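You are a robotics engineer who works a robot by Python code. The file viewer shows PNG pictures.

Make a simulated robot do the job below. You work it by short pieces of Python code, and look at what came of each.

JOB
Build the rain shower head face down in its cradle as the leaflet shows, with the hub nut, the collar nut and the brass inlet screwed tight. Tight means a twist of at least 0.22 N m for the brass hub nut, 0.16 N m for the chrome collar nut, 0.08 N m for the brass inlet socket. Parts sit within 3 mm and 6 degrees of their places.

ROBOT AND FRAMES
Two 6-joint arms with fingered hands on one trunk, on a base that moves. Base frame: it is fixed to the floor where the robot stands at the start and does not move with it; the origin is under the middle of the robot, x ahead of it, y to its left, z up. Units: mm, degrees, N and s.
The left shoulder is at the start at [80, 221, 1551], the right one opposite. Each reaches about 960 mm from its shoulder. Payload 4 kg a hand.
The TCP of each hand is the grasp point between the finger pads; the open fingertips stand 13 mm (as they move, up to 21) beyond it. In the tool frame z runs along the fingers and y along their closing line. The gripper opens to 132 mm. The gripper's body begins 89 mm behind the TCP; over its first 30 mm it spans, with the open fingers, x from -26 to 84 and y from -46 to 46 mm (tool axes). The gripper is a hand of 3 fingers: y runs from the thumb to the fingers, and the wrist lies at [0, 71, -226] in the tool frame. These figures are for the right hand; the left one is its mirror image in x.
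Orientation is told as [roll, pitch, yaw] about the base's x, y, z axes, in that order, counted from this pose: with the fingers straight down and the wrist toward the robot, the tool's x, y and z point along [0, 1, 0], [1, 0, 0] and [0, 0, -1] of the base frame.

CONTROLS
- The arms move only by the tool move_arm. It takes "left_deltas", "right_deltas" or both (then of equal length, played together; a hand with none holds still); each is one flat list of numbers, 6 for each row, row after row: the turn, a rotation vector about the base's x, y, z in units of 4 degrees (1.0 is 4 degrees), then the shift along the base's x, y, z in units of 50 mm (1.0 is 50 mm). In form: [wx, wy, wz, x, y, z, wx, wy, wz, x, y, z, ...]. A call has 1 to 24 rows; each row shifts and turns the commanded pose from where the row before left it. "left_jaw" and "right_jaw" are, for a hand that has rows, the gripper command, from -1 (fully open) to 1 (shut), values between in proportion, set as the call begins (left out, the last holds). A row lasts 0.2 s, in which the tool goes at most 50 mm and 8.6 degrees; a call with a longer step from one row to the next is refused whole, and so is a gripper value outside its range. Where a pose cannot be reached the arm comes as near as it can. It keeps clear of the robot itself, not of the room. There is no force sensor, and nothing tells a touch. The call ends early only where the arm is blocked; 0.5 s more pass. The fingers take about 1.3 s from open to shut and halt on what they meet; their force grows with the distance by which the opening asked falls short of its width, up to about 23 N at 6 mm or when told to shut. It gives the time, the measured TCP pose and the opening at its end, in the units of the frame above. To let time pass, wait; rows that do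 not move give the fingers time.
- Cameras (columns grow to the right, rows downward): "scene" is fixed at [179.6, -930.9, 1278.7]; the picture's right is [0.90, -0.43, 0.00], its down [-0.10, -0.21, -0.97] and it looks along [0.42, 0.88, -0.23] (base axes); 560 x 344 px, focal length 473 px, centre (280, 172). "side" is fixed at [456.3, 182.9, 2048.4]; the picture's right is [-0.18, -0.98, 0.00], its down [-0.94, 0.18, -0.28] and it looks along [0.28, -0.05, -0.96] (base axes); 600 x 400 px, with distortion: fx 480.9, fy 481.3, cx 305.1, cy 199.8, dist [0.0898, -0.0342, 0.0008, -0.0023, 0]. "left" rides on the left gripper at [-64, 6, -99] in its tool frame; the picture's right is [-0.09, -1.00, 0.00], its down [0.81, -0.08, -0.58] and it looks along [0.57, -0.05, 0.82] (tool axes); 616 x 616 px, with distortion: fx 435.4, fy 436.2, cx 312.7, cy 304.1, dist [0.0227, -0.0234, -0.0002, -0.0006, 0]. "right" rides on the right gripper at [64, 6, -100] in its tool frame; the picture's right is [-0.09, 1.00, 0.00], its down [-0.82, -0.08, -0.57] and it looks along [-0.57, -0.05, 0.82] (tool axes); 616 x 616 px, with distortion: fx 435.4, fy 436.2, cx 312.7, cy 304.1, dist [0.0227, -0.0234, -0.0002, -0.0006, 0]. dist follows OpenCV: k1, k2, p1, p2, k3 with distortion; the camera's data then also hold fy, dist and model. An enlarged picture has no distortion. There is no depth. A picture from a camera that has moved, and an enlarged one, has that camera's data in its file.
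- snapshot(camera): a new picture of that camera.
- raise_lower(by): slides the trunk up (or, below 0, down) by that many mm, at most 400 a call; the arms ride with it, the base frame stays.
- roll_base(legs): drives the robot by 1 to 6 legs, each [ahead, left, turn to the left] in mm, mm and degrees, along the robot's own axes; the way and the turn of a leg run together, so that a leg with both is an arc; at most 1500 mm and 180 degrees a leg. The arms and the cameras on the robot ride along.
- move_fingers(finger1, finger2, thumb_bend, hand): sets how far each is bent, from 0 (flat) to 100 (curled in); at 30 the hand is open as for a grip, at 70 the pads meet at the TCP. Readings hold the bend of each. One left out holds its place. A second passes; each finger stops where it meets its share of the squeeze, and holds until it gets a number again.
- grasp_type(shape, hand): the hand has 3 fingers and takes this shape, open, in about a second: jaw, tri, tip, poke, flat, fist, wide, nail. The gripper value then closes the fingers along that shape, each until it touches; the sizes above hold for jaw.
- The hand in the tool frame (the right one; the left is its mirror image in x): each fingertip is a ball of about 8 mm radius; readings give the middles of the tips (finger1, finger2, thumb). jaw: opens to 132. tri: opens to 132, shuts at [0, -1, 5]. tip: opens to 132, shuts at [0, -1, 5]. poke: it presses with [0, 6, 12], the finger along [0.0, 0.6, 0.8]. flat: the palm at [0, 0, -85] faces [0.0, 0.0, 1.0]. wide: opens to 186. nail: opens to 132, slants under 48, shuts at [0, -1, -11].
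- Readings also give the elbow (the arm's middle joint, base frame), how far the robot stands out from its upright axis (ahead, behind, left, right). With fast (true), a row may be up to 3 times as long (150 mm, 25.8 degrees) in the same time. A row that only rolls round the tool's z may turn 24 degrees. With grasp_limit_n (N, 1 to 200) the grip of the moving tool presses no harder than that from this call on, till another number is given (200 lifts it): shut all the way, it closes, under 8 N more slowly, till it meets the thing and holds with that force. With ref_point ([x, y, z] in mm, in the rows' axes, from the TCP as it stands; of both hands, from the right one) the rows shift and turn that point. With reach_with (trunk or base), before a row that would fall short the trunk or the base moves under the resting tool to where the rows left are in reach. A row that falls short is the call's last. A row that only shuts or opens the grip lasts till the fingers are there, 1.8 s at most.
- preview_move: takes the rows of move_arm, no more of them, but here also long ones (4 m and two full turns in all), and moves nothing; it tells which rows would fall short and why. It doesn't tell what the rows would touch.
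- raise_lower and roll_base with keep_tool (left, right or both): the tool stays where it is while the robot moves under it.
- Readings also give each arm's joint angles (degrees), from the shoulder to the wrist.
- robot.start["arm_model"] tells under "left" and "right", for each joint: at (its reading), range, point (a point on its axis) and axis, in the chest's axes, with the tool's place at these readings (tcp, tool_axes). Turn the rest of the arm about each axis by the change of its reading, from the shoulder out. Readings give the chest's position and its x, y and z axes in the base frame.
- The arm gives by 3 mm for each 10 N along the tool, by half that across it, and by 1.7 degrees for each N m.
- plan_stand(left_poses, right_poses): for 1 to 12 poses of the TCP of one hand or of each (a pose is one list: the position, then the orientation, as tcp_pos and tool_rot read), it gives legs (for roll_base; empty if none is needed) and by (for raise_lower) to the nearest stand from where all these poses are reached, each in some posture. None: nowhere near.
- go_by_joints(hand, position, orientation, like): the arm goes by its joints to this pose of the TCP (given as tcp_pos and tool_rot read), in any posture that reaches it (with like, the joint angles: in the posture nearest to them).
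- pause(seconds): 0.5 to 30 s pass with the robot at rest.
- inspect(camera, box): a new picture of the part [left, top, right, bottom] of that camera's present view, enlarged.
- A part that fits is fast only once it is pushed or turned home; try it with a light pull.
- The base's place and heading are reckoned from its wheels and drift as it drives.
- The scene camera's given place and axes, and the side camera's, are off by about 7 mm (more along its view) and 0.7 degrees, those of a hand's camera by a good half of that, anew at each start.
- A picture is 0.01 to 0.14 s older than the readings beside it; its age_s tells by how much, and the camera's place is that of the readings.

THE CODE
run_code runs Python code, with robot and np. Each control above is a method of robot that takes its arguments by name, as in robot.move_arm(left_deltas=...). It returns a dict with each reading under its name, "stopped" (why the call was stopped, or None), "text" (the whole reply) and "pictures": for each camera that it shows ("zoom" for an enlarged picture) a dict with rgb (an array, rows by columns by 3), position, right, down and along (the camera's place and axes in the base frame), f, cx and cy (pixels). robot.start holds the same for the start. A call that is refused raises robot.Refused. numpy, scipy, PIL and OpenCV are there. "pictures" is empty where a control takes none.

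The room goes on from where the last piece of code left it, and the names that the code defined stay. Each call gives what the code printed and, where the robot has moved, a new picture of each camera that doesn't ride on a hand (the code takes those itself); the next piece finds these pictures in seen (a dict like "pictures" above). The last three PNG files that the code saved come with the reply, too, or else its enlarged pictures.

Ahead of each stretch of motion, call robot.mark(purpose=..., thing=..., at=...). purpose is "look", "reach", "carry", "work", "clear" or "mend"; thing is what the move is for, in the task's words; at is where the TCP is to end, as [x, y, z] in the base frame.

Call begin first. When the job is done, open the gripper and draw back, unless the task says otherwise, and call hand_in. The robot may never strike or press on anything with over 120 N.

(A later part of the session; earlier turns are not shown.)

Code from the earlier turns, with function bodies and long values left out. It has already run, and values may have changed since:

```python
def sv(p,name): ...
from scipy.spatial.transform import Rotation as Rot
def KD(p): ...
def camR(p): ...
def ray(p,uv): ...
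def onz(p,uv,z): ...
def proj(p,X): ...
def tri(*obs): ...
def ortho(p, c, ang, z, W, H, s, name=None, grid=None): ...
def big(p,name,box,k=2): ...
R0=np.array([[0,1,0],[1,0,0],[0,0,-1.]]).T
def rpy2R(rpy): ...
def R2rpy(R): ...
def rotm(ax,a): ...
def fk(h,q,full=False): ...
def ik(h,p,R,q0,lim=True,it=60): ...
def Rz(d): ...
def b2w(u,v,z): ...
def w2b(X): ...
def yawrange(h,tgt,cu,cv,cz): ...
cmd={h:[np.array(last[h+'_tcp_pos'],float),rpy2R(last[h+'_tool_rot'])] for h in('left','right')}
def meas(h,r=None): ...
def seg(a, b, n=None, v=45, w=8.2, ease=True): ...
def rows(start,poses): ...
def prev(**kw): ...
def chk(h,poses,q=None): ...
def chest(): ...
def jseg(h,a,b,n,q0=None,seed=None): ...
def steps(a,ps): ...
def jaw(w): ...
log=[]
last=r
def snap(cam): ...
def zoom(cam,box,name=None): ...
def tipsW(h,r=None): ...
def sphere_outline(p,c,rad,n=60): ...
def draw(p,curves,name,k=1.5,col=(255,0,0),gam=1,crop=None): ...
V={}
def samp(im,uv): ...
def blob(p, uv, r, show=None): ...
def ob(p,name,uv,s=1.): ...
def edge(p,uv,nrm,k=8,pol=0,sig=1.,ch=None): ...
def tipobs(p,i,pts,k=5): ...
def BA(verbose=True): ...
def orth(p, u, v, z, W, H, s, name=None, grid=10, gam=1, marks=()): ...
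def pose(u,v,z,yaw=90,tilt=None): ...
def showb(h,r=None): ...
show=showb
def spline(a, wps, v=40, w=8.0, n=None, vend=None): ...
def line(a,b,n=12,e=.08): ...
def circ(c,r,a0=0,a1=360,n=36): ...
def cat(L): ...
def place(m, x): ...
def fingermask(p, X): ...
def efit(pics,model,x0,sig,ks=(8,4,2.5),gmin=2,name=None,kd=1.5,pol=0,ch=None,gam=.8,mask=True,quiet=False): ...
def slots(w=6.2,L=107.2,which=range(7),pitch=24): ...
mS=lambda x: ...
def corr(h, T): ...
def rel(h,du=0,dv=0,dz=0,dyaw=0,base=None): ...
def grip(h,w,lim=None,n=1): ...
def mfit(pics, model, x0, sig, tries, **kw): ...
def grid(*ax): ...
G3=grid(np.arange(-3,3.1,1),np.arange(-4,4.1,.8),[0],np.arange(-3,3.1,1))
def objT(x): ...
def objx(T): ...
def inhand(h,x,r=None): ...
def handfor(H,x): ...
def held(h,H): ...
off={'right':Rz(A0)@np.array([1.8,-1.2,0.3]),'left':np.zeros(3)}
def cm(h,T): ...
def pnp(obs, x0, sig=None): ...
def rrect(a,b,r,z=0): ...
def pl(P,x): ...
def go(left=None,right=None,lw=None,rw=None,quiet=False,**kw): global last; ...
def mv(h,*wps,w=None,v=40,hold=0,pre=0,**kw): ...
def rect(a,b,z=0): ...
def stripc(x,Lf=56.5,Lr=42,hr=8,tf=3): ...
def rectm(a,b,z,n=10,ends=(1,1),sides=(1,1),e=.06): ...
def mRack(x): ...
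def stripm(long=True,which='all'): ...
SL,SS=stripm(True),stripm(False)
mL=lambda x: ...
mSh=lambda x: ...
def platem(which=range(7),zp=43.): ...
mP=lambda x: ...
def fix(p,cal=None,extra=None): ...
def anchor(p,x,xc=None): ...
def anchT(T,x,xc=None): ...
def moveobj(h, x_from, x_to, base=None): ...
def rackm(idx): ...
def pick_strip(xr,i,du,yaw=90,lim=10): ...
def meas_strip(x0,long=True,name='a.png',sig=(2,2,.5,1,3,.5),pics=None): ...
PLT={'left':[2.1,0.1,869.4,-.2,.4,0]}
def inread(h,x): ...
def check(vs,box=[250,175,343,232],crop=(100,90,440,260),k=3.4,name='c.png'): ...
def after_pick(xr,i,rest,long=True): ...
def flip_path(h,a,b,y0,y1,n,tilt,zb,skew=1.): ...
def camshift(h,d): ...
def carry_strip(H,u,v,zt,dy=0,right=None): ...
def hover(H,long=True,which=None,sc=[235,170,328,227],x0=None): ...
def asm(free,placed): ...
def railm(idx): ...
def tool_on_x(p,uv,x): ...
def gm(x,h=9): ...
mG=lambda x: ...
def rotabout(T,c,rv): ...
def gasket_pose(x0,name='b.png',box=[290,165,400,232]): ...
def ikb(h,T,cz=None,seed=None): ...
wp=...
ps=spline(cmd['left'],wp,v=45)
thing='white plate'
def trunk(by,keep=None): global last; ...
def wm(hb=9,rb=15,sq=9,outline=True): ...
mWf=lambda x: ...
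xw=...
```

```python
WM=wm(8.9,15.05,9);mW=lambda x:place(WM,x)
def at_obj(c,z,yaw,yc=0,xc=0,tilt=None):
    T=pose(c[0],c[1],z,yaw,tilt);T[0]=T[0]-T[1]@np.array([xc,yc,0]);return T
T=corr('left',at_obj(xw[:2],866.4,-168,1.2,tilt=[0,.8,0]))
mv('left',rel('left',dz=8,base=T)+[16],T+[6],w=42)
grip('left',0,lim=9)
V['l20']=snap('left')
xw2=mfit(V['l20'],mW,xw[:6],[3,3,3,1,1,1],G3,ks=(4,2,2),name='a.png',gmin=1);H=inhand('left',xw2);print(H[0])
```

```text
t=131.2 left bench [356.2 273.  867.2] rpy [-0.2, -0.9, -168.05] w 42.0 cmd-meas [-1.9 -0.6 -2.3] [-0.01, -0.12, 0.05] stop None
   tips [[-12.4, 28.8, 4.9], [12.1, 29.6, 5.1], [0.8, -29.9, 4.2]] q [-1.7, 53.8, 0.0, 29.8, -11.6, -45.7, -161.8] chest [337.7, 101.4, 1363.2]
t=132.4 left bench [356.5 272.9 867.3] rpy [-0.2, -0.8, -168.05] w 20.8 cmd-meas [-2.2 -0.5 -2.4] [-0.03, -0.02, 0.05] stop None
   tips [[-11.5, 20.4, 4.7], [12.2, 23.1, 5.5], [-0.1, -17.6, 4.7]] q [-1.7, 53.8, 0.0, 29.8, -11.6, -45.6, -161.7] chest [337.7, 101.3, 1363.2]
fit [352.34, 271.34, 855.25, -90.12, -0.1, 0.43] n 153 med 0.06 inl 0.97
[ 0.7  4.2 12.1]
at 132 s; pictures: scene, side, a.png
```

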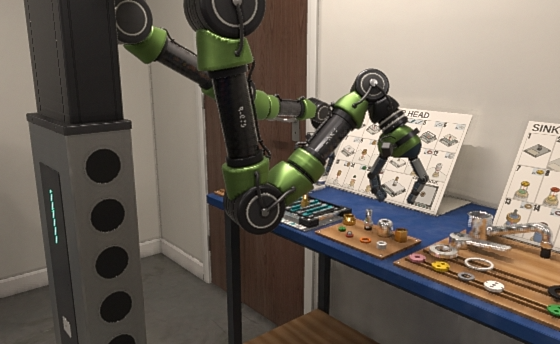

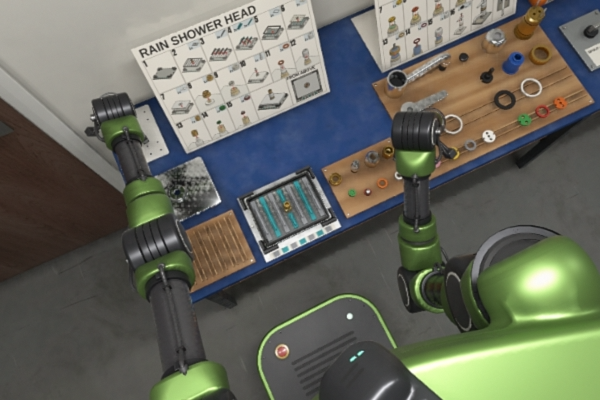

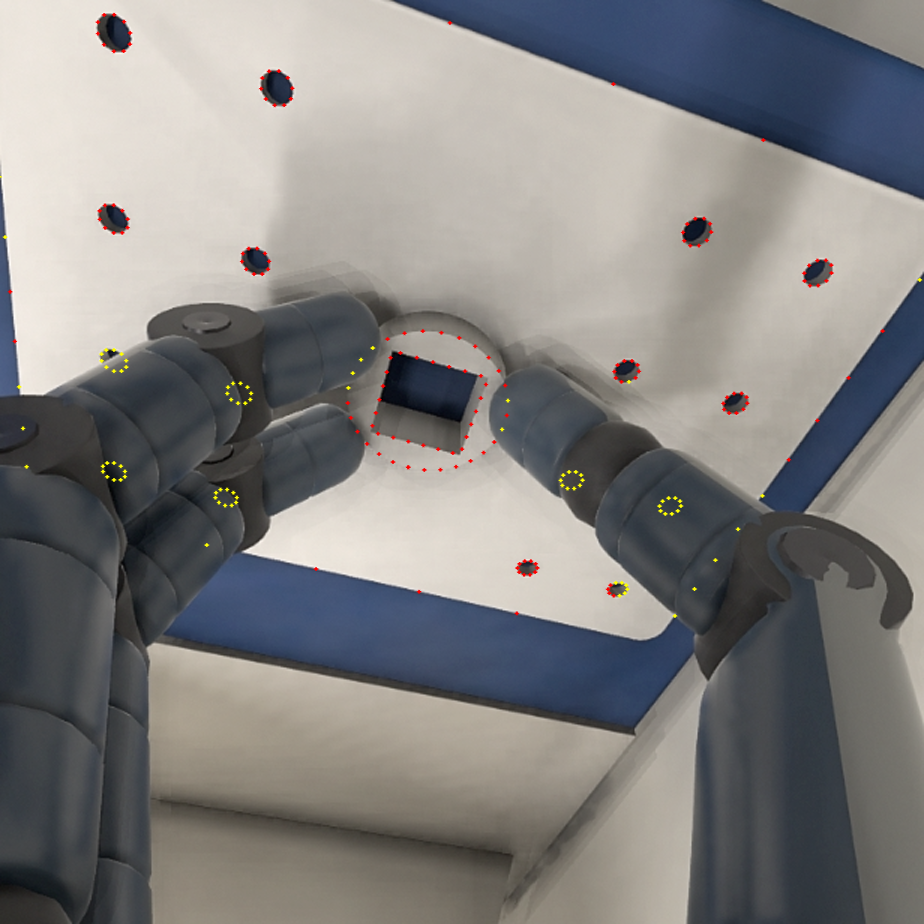

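```python
robot.mark(purpose='carry',thing=thing,at=list(b2w(0,0,897)))
mv('left',rel('left',dz=22,du=-6)+[9])
V['l21']=snap('left');print(held('left',H))
xw3=mfit(V['l21'],mW,held('left',H),[3,3,3,2,2,2],grid(np.arange(-3,3.1,1),np.arange(-3,3.1,1),[0],np.arange(-6,6.1,1)),ks=(4,2,2),name='a.png',gmin=1);H=inhand('left',xw3);print(H[0])
```

```text
t=133.9 left bench [347.5 273.8 889. ] rpy [-0.2, -0.9, -168.05] w 19.8 cmd-meas [ 0.8 -1.3 -2.1] [-0.01, -0.12, 0.05] stop None
   tips [[-11.6, 17.2, 6.0], [12.3, 20.1, 4.6], [-0.1, -17.6, 4.7]] q [-1.7, 49.9, 0.0, 41.0, -10.4, -52.9, -163.6] chest [338.0, 101.5, 1363.2]
[343.3 272.2 877.  -90.1  -0.1   0.5]
fit [347.99, 271.27, 875.92, -90.47, -0.54, 0.83] n 142 med 0.24 inl 0.96
[ 2.6 -0.2 13.1]
at 134 s; pictures: scene, side, a.png
```

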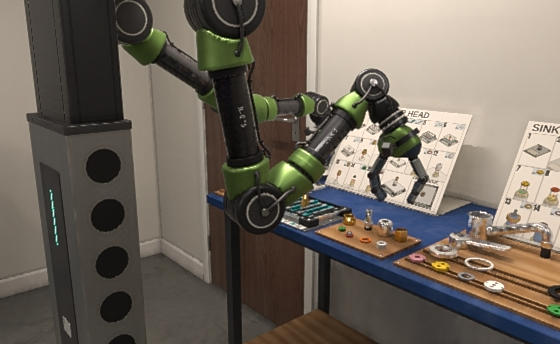

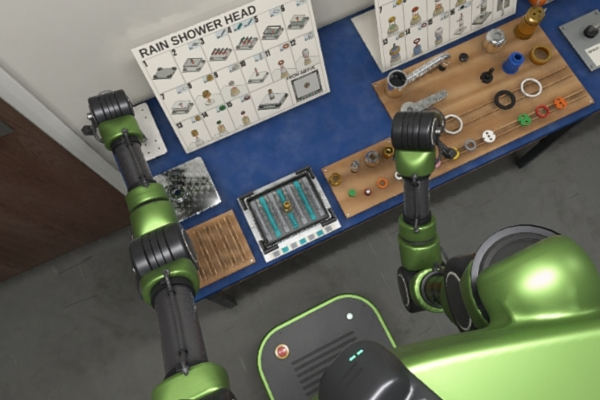

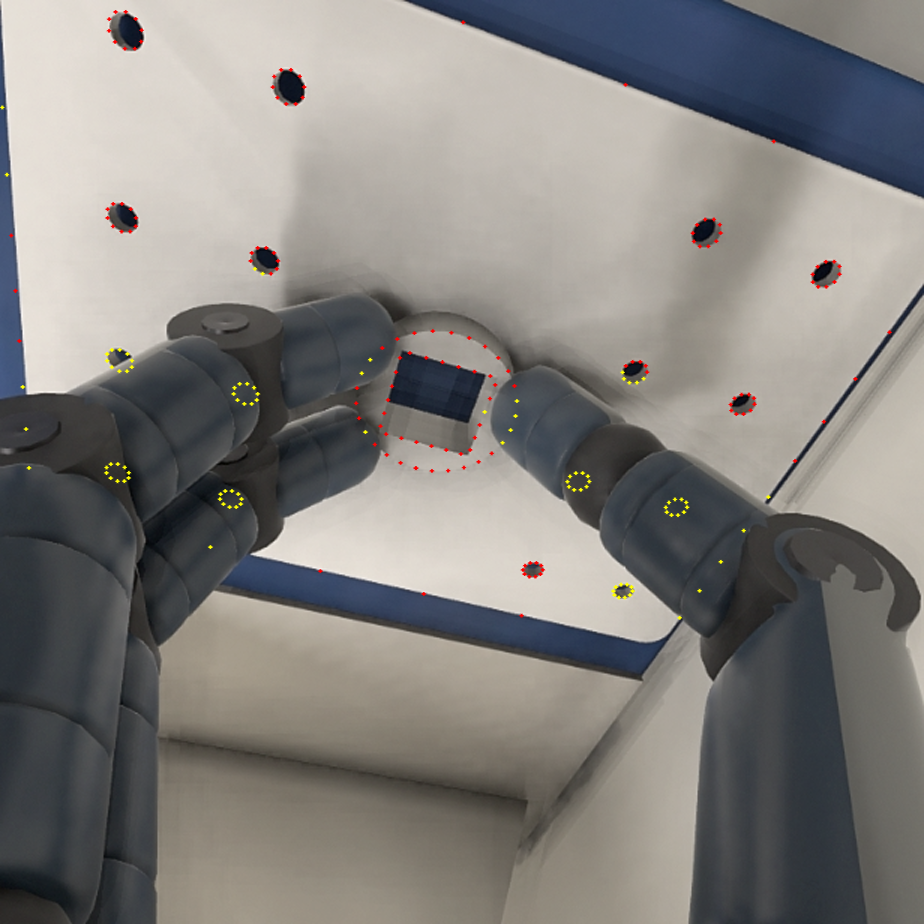

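```python
MNT={}
for h,pre in(('left','l'),('right','r')):
    T=[];Q=[]
    for k,p in V.items():
        if p.get('cam')==h and 'dist' in p:
            pp,R=meas(h,p['rd']);T.append((p['position']-pp)@R);Q.append(camR(p)@R)
    T=np.array(T);M=Rot.from_matrix(np.array(Q)).mean()
    print(h,len(T),np.round(T.mean(0),2).tolist(),np.round(T.std(0),2).tolist(),np.degrees((Rot.from_matrix(np.array(Q))*M.inv()).as_rotvec()).std(0).round(3).tolist());print(T[-4:])
    MNT[h]=(T.mean(0),M.as_matrix())
```

```text
left 22 [-64.28, 5.97, -98.71] [0.96, 0.96, 0.97] [0.067, 0.062, 0.076]
[[-65.2   5.2 -98.1]
 [-64.5   4.9 -98.7]
 [-64.3   6.7 -99.2]
 [-62.    4.  -97.9]]
right 10 [64.12, 5.52, -99.92] [0.89, 0.74, 0.66] [0.034, 0.044, 0.063]
[[  65.1    5.5  -99.9]
 [  63.3    6.9 -100.1]
 [  65.1    5.7  -99.7]
 [  63.9    4.7 -100.1]]
at 134 s; pictures: none, as the robot has not moved
```

```python
MNT['right']=(np.array([63.7,6.3,-100.1]),MNT['right'][1])
def remount(p):
    if p['cam'] in MNT:
        pp,R=meas(p['cam'],p['rd']);t,M=MNT[p['cam']];p['position']=pp+R@t;p['right'],p['down'],p['along']=M@R.T
    return p
_snap,_zoom=snap,zoom
def snap(cam): return remount(_snap(cam))
def zoom(cam,box,name=None): return remount(_zoom(cam,box,name))
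for k,p in V.items():
    if 'rd' in p: remount(p)
for k,x0 in(('l20',xw2),('l21',xw3)):
    x=mfit(V[k],mW,x0,[3,3,3,2,2,2],grid(np.arange(-3,3.1,1),np.arange(-3,3.1,1)),ks=(4,2,2),gmin=1);H=inhand('left',x,V[k]['rd']);print(H[0])
for k,x0 in(('r0',[162.5,-252.6,856,.14,0,-.25]),('r1',[161.6,-252,855.6,.2,.1,-.3]),('r2',[161,-252.5,854.6,.1,.1,-.4]),('r7',[-1.5,0,868.3,.1,-.1,-.3]),('r8',[-2.9,-1.3,869.3,.1,-.2,-.3])):
    mfit(V[k],lambda x:place(platem(range(7),43.05),x),x0,[3,3,3,1,1,1],grid(np.arange(-2,2.1,1),np.arange(-2,2.1,.7)),ks=(3,2,2))
trunk(221,'right')
V['l22']=snap('left');x=mfit(V['l22'],mW,held('left',H),[3,3,3,2,2,2],grid(np.arange(-2,2.1,1),np.arange(-2,2.1,1),[0],np.arange(-3,3.1,1)),ks=(4,2,2),gmin=1,name='a.png');H=inhand('left',x);print(H[0])
```

```text
fit [353.02, 271.76, 854.6, -90.13, 0.05, 0.43] n 150 med 0.02 inl 0.98
[ 0.5  3.5 12.7]
fit [345.56, 273.05, 876.42, -90.31, -0.5, 0.48] n 150 med 0.23 inl 0.93
[ 0.4  1.9 12.6]
fit [162.51, -252.74, 855.95, 0.17, -0.04, -0.29] n 229 med 0.23 inl 0.96
fit [160.11, -250.62, 856.04, 0.15, 0.05, -0.23] n 220 med 0.25 inl 0.92
fit [161.31, -251.44, 854.95, 0.11, -0.03, -0.46] n 190 med 0.24 inl 0.93
fit [-2.0, -0.34, 868.25, 0.07, -0.12, -0.31] n 169 med 0.49 inl 0.82
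fit [-1.45, -0.93, 869.65, 0.04, -0.11, -0.3] n 210 med 0.26 inl 0.81
t=137.8 left bench [ 350.   273.4 1109.9] rpy [-0.2, -1.0, -168.05] w 19.9 cmd-meas [ 0.3 -1.  -1.5] [0.0, 0.0, 0.0] stop None
   tips [[-11.6, 17.2, 6.0], [12.3, 20.1, 4.6], [-0.1, -17.6, 4.7]] q [-1.7, 49.8, 0.0, 41.6, -10.4, -53.4, -163.7] chest [339.0, 102.9, 1581.0]
t=137.8 right bench [ -31.2 -316.9  979.2] rpy [0.0, 0.0, 112.15] w 45.4 cmd-meas [ 1.2 -1.2 -0.4] [0.0, 0.0, 0.0] stop None
   tips [[13.0, 29.5, 4.6], [-11.2, 30.2, 5.1], [-0.5, -30.9, 4.7]] q [15.2, -9.6, 0.0, 106.1, -32.6, -72.6, -123.6] chest [339.0, 102.9, 1581.0]
: [445.5, -88.3, 1205.1]
trunk travel left (down, up): [-836.0, 4.0]
robot x, y, heading: [331.3, 100.4, 16.4]
stands out: [866.0, 290.0, 303.0, 440.0]
chest position: [339.0, 102.9, 1581.0]
chest axes: [[0.96, 0.2799, -0.0029], [-0.2799, 0.96, 0.0002], [0.0028, 0.0006, 1.0]]
fit [347.96, 272.7, 1097.1, -90.38, -0.29, 0.49] n 149 med 0.23 inl 0.98
[ 0.3  1.9 12.8]
at 138 s; pictures: scene, side, a.png
```

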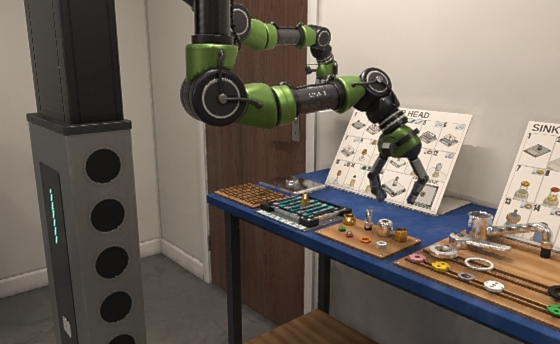

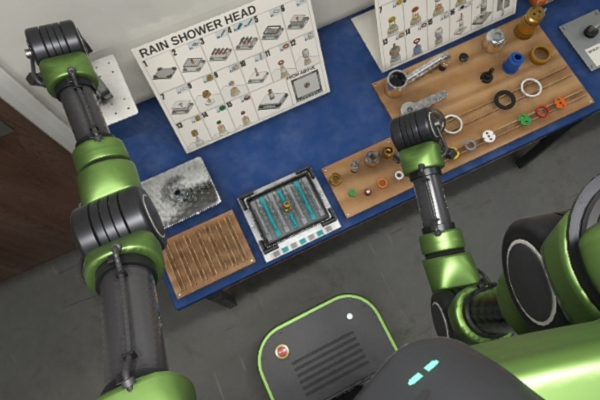

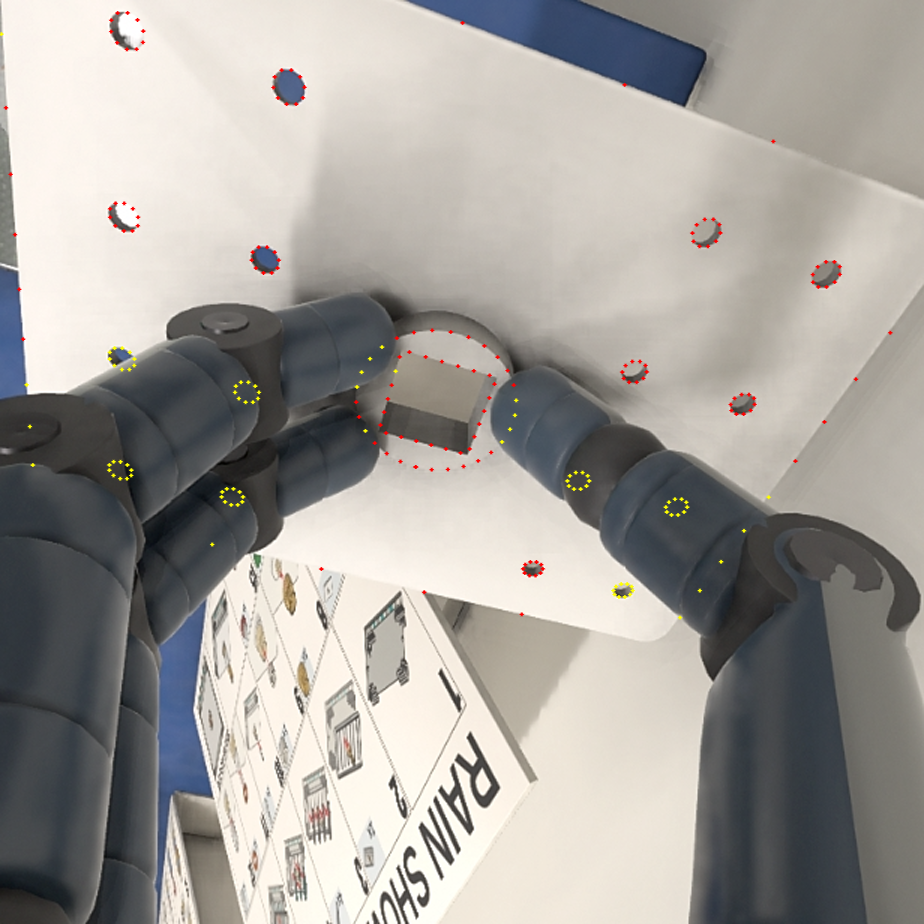

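```python
PLT['left']=[-.6,0,870.2,0,0,0]
wp=[cm('left',handfor(H,[210,235,1030,-72])),cm('left',handfor(H,[15,18,934,-14])),cm('left',handfor(H,[-.6,0,921,0]))+[14]]
ps=spline(cmd['left'],wp,v=36,w=7);print(chk('left',ps))
go(left=ps)
V['l23']=snap('left');xw=mfit(V['l23'],mW,held('left',H),[3,3,3,2,2,2],grid(np.arange(-2,2.1,1),np.arange(-2,2.1,1),[0],np.arange(-3,3.1,1)),ks=(4,2,2),gmin=1,name='a.png');H=inhand('left',xw);print(H[0])
V['gs']=zoom('scene',[255,168,355,229]);big(V['gs'],'b.png',(0,0,560,344),2)
V['sd6']=zoom('side',[232,155,347,263]);big(V['sd6'],'c.png',(80,0,520,396),2)
```

```text
([0.0, 0.0, 0.0, 0.0, 0.0, 0.0, 0.0, 0.0, 0.0, 0.0, 0.0, 0.0, 0.0, 0.0, 0.0, 0.0], array([ -41.6,   23. ,    0. ,   57.8,  -23.9, -112.5,  -39.7]))
t=142.4 left bench [ -0.7   1.2 934.3] rpy [-0.5, -0.3, -77.55] w 0.0 cmd-meas [-0.2 -0.3 -2. ] [-0.13, -0.15, -0.12] stop None
   tips [[-11.7, 4.4, 5.0], [12.4, 4.5, 3.5], [0.1, -3.2, 3.2]] q [-41.6, 22.8, 0.0, 58.7, -24.2, -113.2, -40.1] chest [336.2, 100.0, 1581.2]
fit [-0.64, 0.98, 920.0, 1.28, -0.89, 1.98] n 98 med 1.16 inl 0.6
[ 0.2  0.2 14.3]
at 146 s; pictures: scene, side, a.png, b.png, c.png
```

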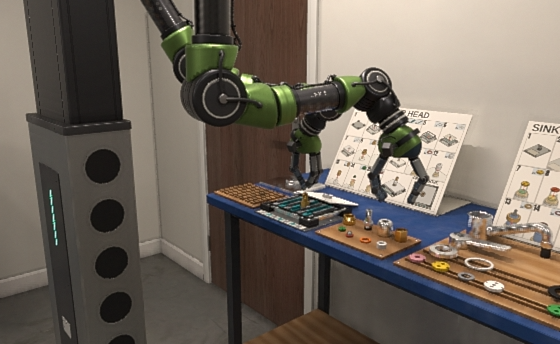

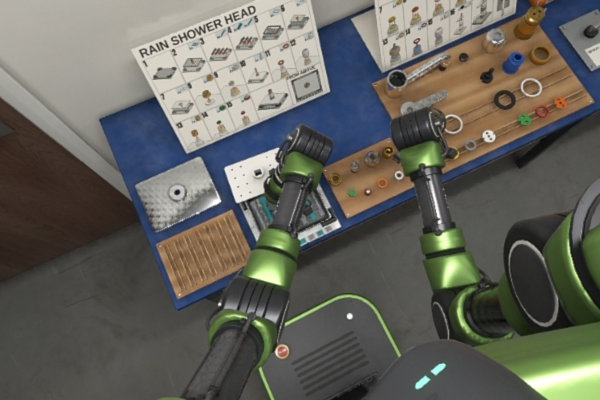

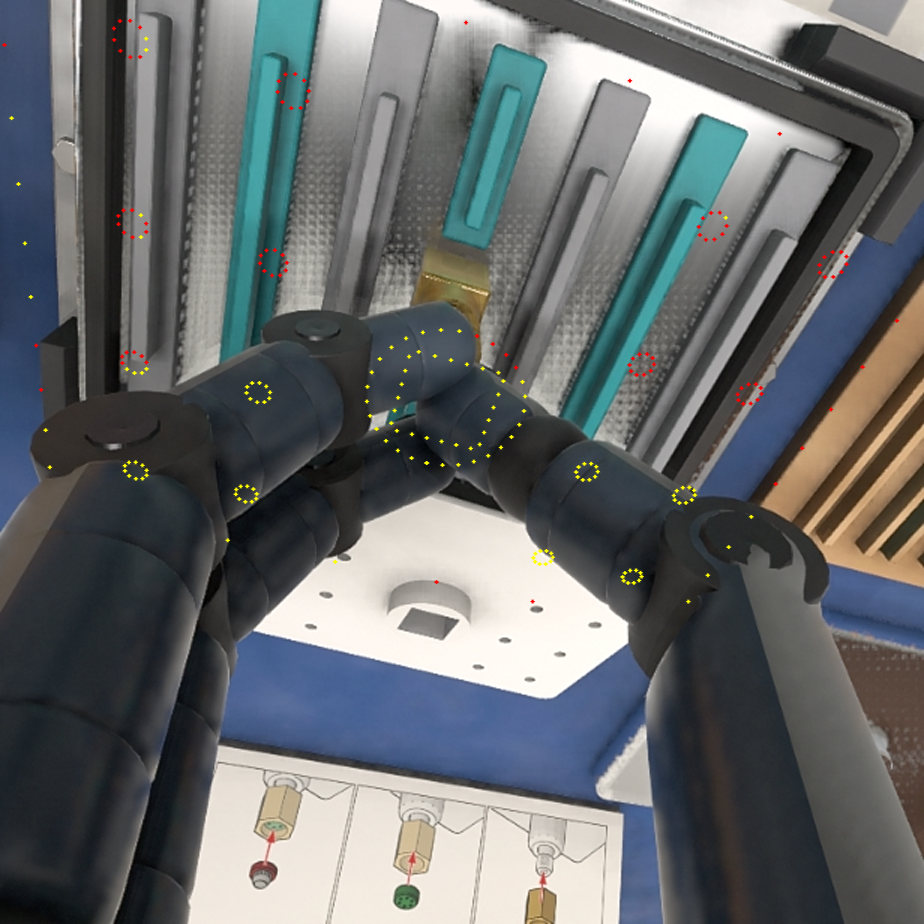

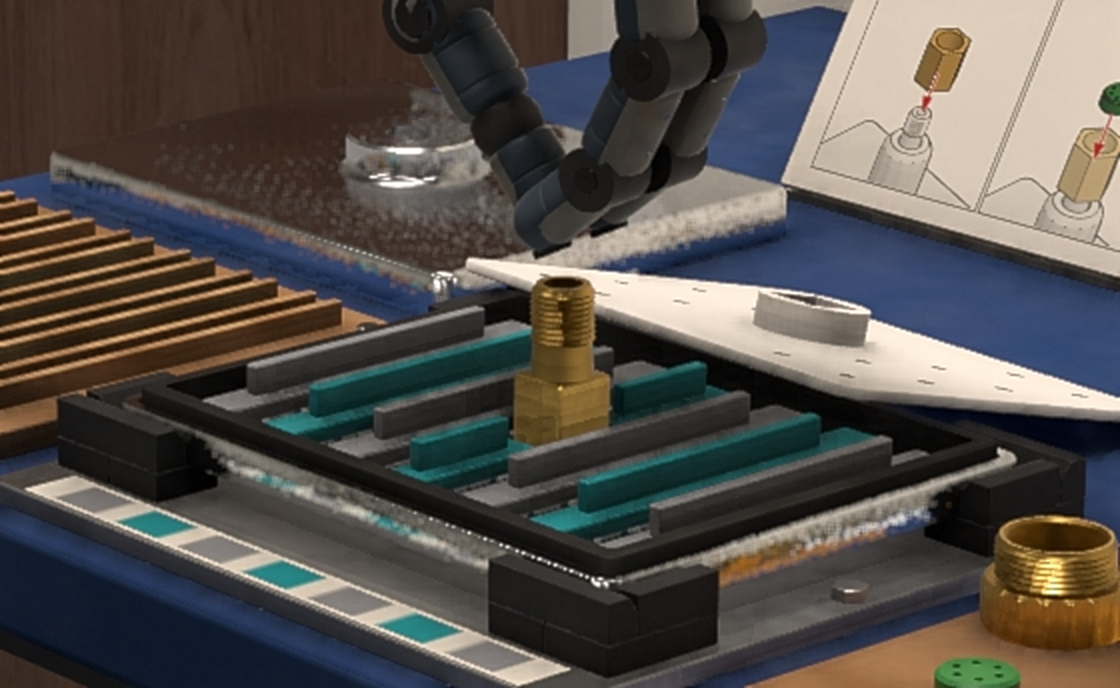

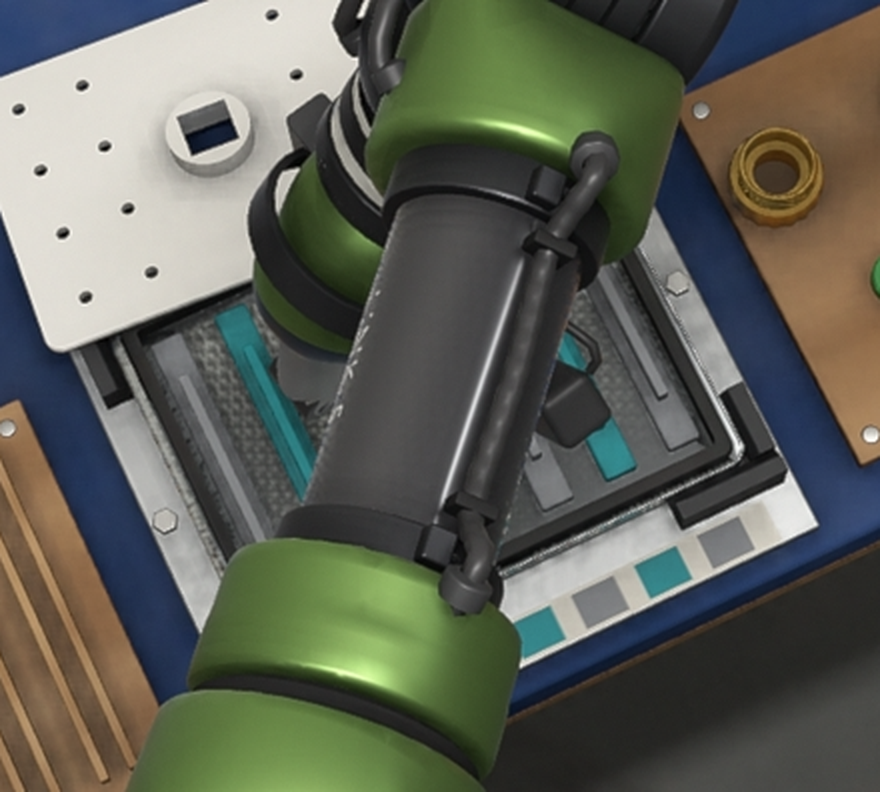

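```python
V['wd2']=zoom('side',[215,135,315,215]);V['ws2']=zoom('scene',[285,172,378,229]);V['l24']=snap('left')
d=V['sd6'];s=V['gs']
ob_=[(d,m,np.array(uv)/2+[80,0]) for m,uv in[((-42.15,60.1,0),(86,297)),((-14.05,60.1,0),(63,233)),((14.05,60.1,0),(40,170)),((42.15,60.1,0),(18,109)),((-42.15,36.1,0),(152,272)),((42.15,36.1,0),(83,85)),((42.15,-36.1,0),(272,15)),((0,0,8.9),(207,126))]]+[(s,(0,0,8.9),np.array((813,302))/2)]
x=pnp(ob_,[113,32,866,0,0,12])
xwf=efit([V['wd2'],V['ws2']],mW,x,[2,2,2,2,2,2],ks=(2,1.5),gmin=2,name='a.png',kd=1.2)
xwl=mfit(V['l24'],mW,xwf,[3,3,3,1,1,1],grid(np.arange(-3,3.1,1),np.arange(-3,3.1,1),[-1,0,1,2]),ks=(3,2,2),gmin=2,name='b.png')
AS=cat([(SL[0]+[0,v,4.6],SL[1]) for v in(72,48,24,-24,-48,-72)]+[(SS[0]+[u,0,4.6],SS[1]) for u in(-33.8,33.8)])
xl=mfit(V['l24'],lambda x:place(AS,x),PLT['left'],[3,3,3,1,.4,.4],G3,ks=(4,2,2),name='c.png')
```

```text
pnp [115.69, 27.82, 869.47, -4.38, 0.08, 14.12] rms 0.32
fit [115.62, 27.98, 870.29, -4.36, 0.06, 14.12] n 453 med 0.51 inl 0.89
fit [114.67, 27.37, 870.5, -4.47, -0.37, 14.15] n 99 med 0.19 inl 0.94
fit [-1.11, -0.56, 870.36, 0.21, -0.19, 0.49] n 328 med 0.72 inl 0.8
at 150 s; pictures: a.png, b.png, c.png
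```

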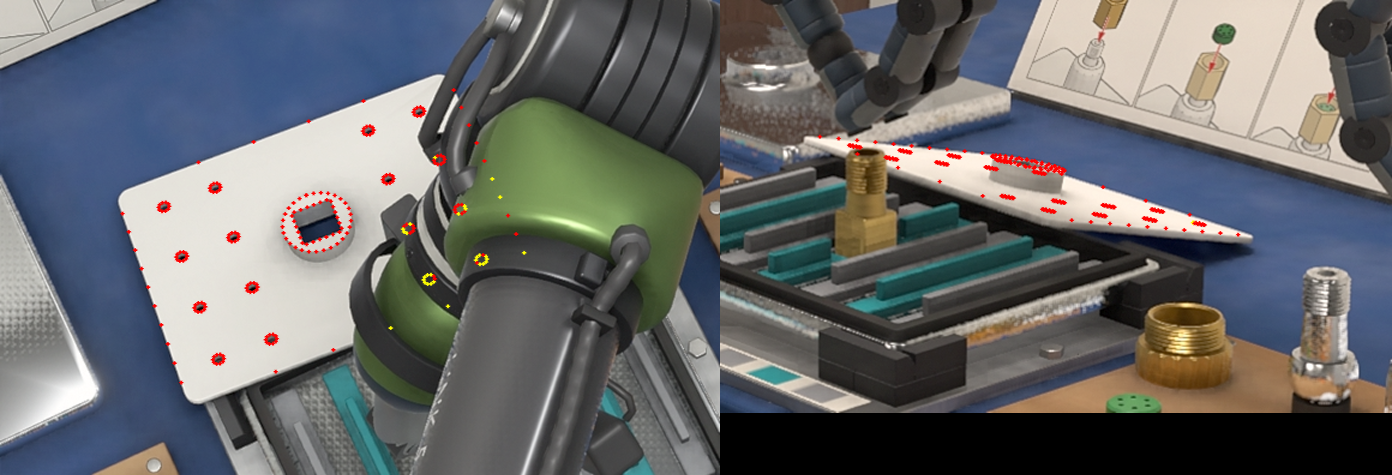

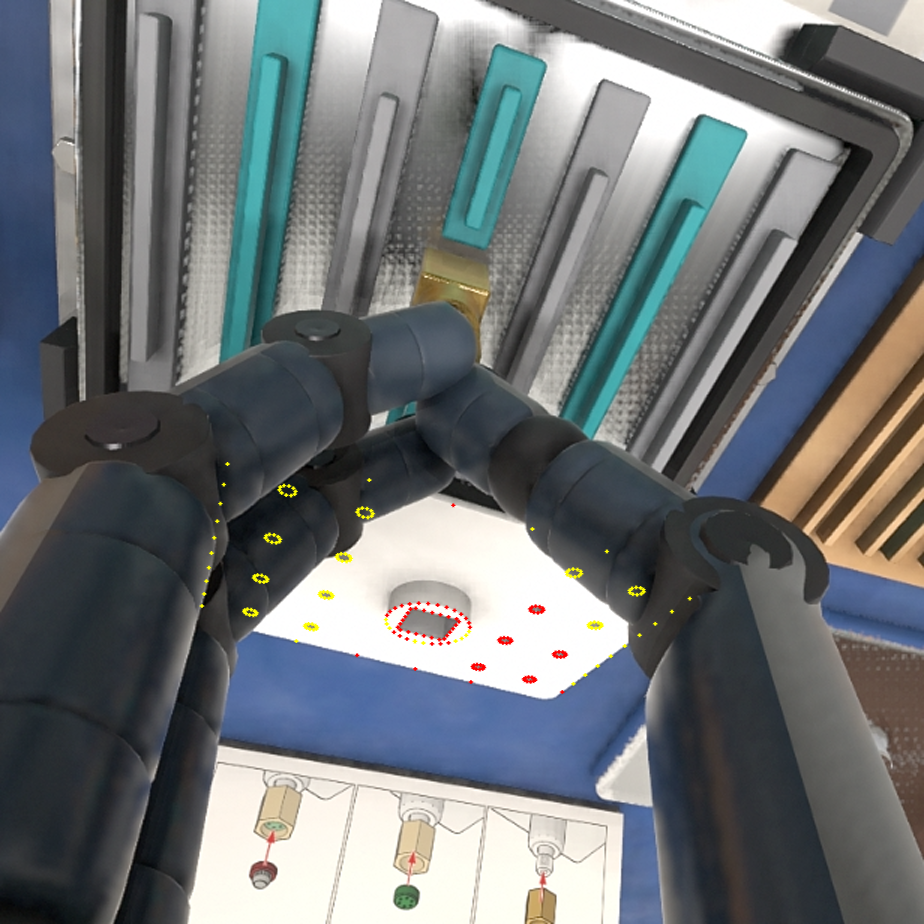

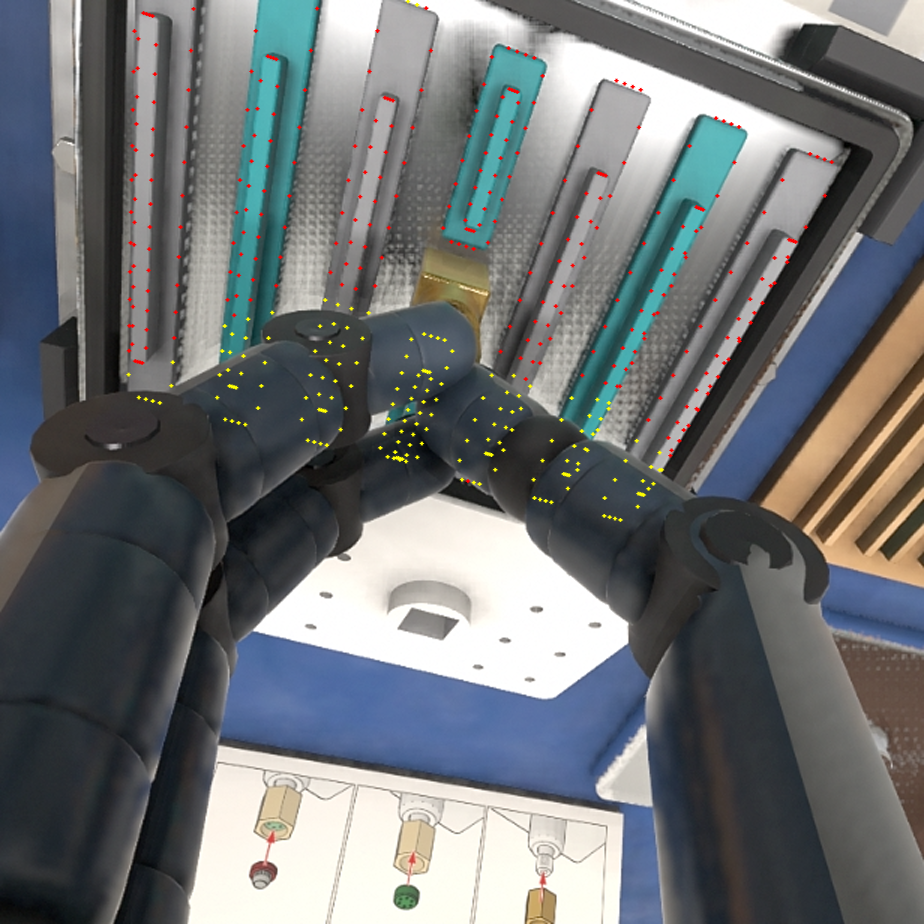

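```python
for cz in(1581,1540,1500):
    for y in(-110,-130,-150,-170,-180):
        q,e=ikb('left',pose(118,27.5,883,y,[0,14.1,0]),cz);q2,e2=ikb('left',pose(0,0,935,y+4),cz);print(cz,y,q,round(e,1),'|',q2[4:],round(e2,1))
robot.mark(purpose='mend',thing=thing,at=list(b2w(118,27.5,883)))
r=robot.grasp_type(shape='nail',hand='left');last=r;show('left');print(r['left_bend'])
sv(snap('left'),'a.png');p=zoom('scene',[260,135,360,215]);big(p,'b.png',(0,0,560,344),2)
```

```text
1581 -110 [-31.   39.7   0.   25.7 -30.3 -84.9 -76.3] 49.8 | [ -35.5 -101.9  -64.2] 0.0
1581 -130 [-31.   50.3   0.    2.  -35.3 -61.5 -84. ] 30.8 | [-39.4 -91.6 -80.5] 0.0
1581 -150 [-30.2  50.7   0.    2.  -37.  -46.7 -98.2] 10.4 | [-39.6 -79.8 -96.8] 0.0
1581 -170 [ -28.5   36.     0.    28.4  -23.8  -47.1 -129.3] 0.0 | [ -35.6  -67.5 -114.9] 0.0
1581 -180 [ -27.4   33.3    0.    33.4  -16.1  -44.4 -143.9] 0.0 | [ -31.5  -61.7 -125.3] 0.0
1540 -110 [-31.   53.6   0.    2.  -32.  -77.  -70.9] 27.6 | [ -36.7 -107.9  -68.8] 0.0
1540 -130 [-31.   44.5   0.   19.5 -33.9 -71.4 -90.2] 2.9 | [-39.7 -97.2 -85.1] 0.0
1540 -150 [ -30.2   35.1    0.    37.4  -29.6  -66.  -112.2] 0.0 | [ -39.   -85.3 -101.3] 0.0
1540 -170 [ -28.5   29.8    0.    47.   -20.3  -58.5 -135.1] 0.0 | [ -34.1  -73.3 -119.1] 0.0
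1540 -180 [ -27.4   28.1    0.    49.7  -13.7  -55.2 -147.7] 0.0 | [ -29.8  -67.7 -129.2] 0.0
1500 -110 [-31.   50.2   0.   14.5 -32.2 -85.  -75.6] 3.5 | [ -38.2 -113.3  -73.2] 0.0
1500 -130 [-31.   37.8   0.   39.1 -32.4 -82.6 -97.5] 0.0 | [ -40.5 -102.3  -89.5] 0.0
1500 -150 [ -30.1   31.4    0.    50.9  -27.9  -74.6 -117.2] 0.0 | [ -38.9  -90.5 -105.5] 0.0
1500 -170 [ -28.5   27.3    0.    58.   -18.8  -66.5 -138.3] 0.0 | [ -33.2  -78.8 -122.9] 0.0
1500 -180 [ -27.3   25.9    0.    60.2  -12.6  -63.2 -149.8] 0.0 | [ -28.7  -73.4 -132.7] 0.0
t=150.9 left bench [ -0.8   1.3 934.4] rpy [-0.5, -0.3, -77.55] w 131.5 cmd-meas [-0.1 -0.3 -2.1] [-0.13, -0.15, -0.12] stop None
   tips [[-11.8, 70.6, 7.4], [12.2, 69.9, 7.0], [-0.5, -68.3, 6.7]] q [-41.6, 22.7, 0.0, 58.7, -24.2, -113.2, -40.1] chest [336.1, 100.0, 1581.2]
[32.0, 32.0, 30.0]
at 151 s; pictures: scene, side, a.png, b.png
```

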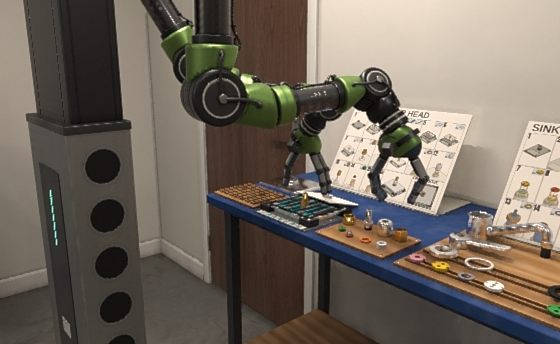

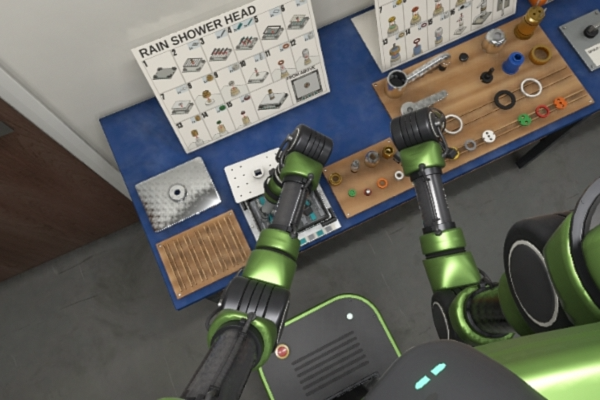

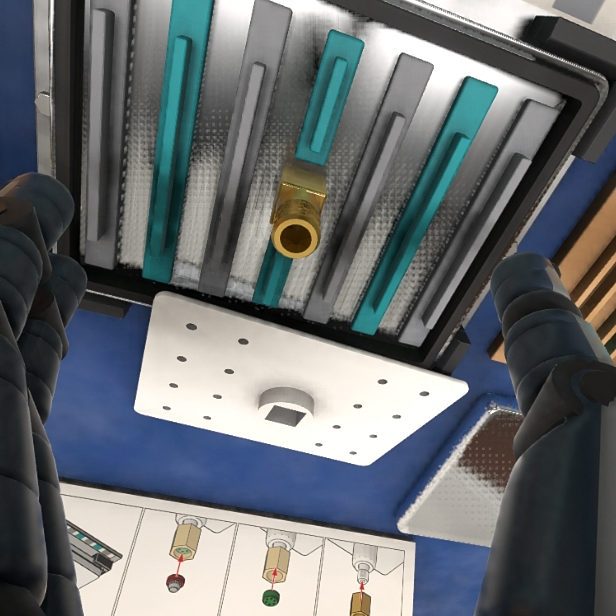

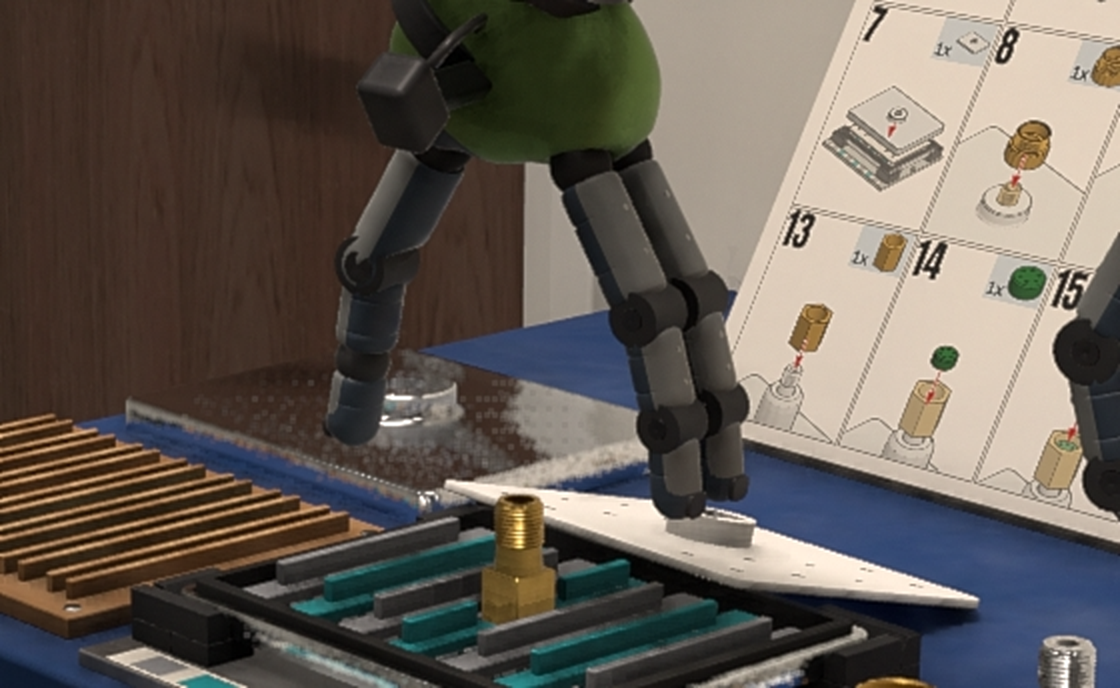

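```python
xw=np.array(xwl[:6]);Tw=objT(xw);nrm=Tw[1][:,2]
def onplate(dz,yaw=-176,yc=0,xc=0):
    R=Tw[1]@Rz(yaw)@R0;return [Tw[0]+nrm*dz-R@np.array([xc,yc,0]),R]
print(objx([onplate(0)[0],onplate(0)[1]@R0.T]))
wp=[cm('left',pose(25,6,940,-105)),cm('left',onplate(48)),cm('left',onplate(34))+[16]]
ps=spline(cmd['left'],wp);print(chk('left',ps))
robot.mark(purpose='mend',thing=thing,at=list(onplate(8)[0]))
go(left=ps,lw=42);print(last['left_bend'])
V['l25']=snap('left');xw2=mfit(V['l25'],mW,xw,[3,3,3,1,1,1],grid(np.arange(-3,3.1,1),np.arange(-3,3.1,1),[-1,0,1]),ks=(3,2,2),gmin=2,name='a.png')
p=zoom('scene',[285,160,378,217]);big(p,'b.png',(100,60,440,300),3)
```

```text
[114.7  27.4 870.5 179.5  -0.4  14.2]
([0.0, 0.0, 0.0, 0.0, 0.0, 0.0, 0.0, 0.0, 0.0, 0.0, 0.0, 0.0, 0.0, 0.0, 0.0], array([ -27. ,   31.6,    0. ,   39.9,  -14. ,  -48.7, -146.7]))
t=154.4 left bench [125.   28.  904.6] rpy [0.3, -14.0, 179.45] w 41.9 cmd-meas [-1.8 -1.4 -2.6] [-0.19, 0.15, 0.07] stop None
   tips [[-11.7, 28.8, -11.3], [11.7, 29.3, -10.4], [-0.4, -29.8, -12.4]] q [-27.3, 30.2, 0.0, 43.1, -14.3, -50.3, -146.8] chest [336.7, 100.3, 1581.2]
[61.0, 61.0, 48.0]
fit [116.12, 29.67, 870.8, -4.51, -0.09, 14.57] n 178 med 0.24 inl 1.0
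at 154 s; pictures: scene, side, a.png, b.png
```

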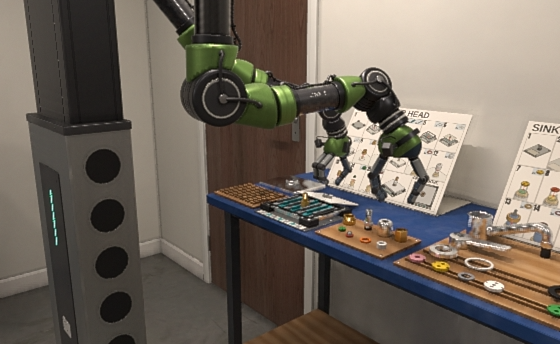

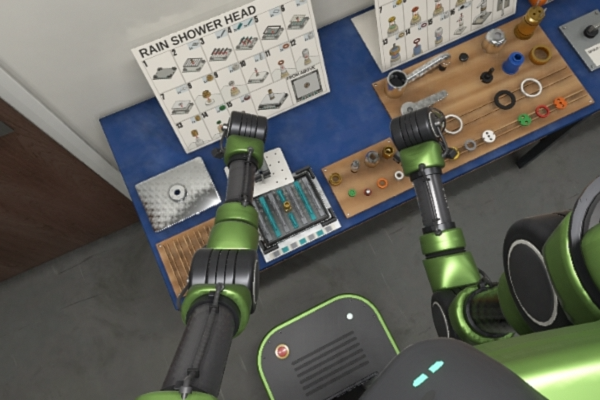

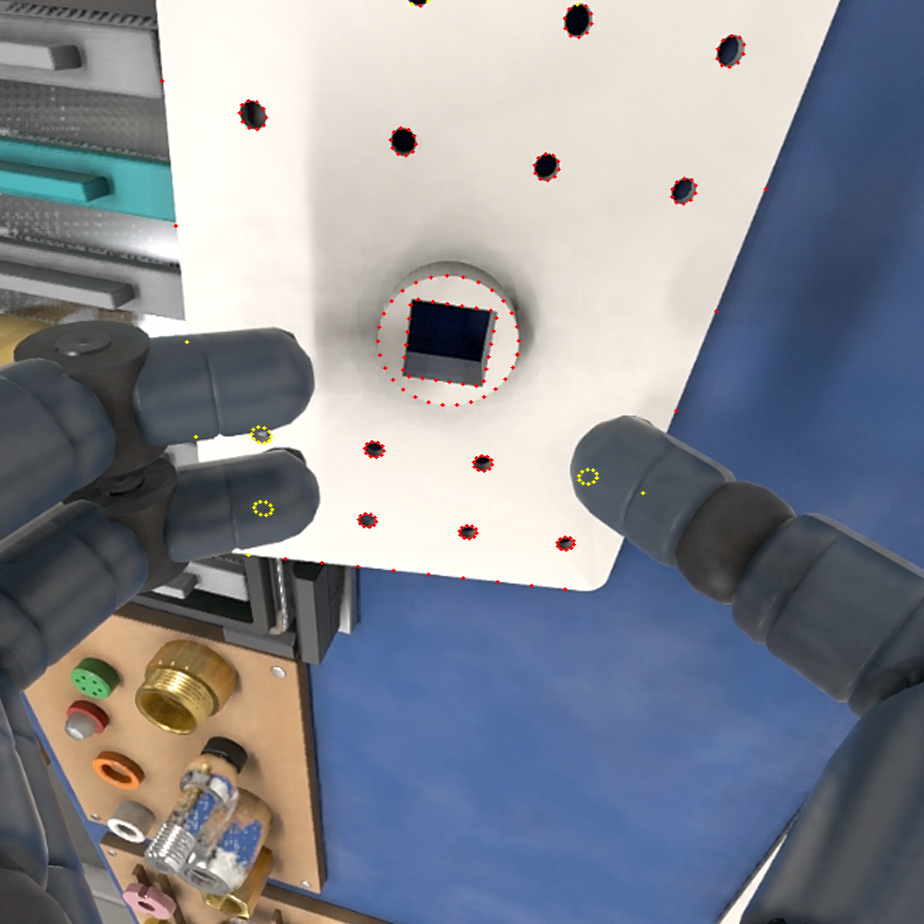

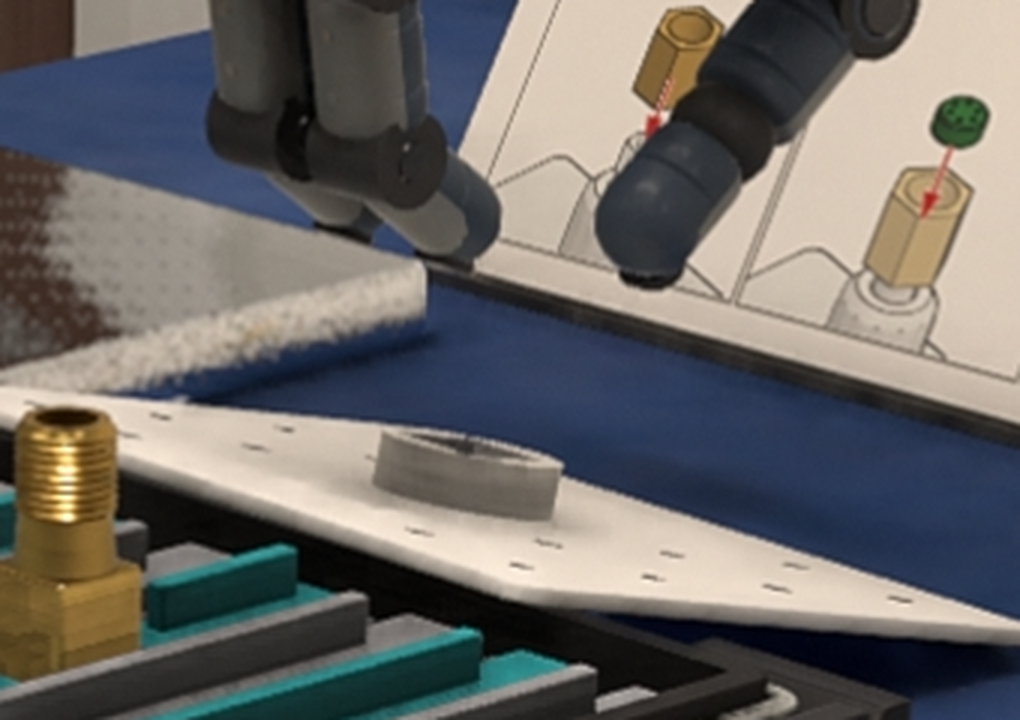

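```python
Tw=objT(xw2);nrm=Tw[1][:,2]
T=corr('left',onplate(-3.2,yc=.5))
mv('left',[T[0]+nrm*8,T[1],16],T+[5])
V['l26']=snap('left');x=mfit(V['l26'],mW,xw2,[3,3,3,1,1,1],grid(np.arange(-3,3.1,1),np.arange(-3,3.1,1),[-1,0,1]),ks=(3,2,2),gmin=2);print(inhand('left',x)[0])
p=zoom('scene',[285,160,378,217]);big(p,'b.png',(100,100,440,300),3)
```

```text
t=156.7 left bench [113.5  29.8 866.8] rpy [0.4, -14.7, 179.45] w 41.9 cmd-meas [ 0.5 -1.5 -1.9] [-0.02, 0.02, 0.04] stop None
   tips [[-11.7, 28.8, -11.3], [11.7, 29.3, -10.4], [-0.4, -29.8, -12.4]] q [-27.5, 34.9, 0.0, 27.3, -16.7, -40.2, -142.8] chest [337.1, 100.4, 1582.4]
fit [114.59, 29.99, 870.67, -4.09, 0.98, 16.25] n 200 med 0.24 inl 0.99
[-0.2 -0.1 -4. ]
at 157 s; pictures: scene, side, b.png
```

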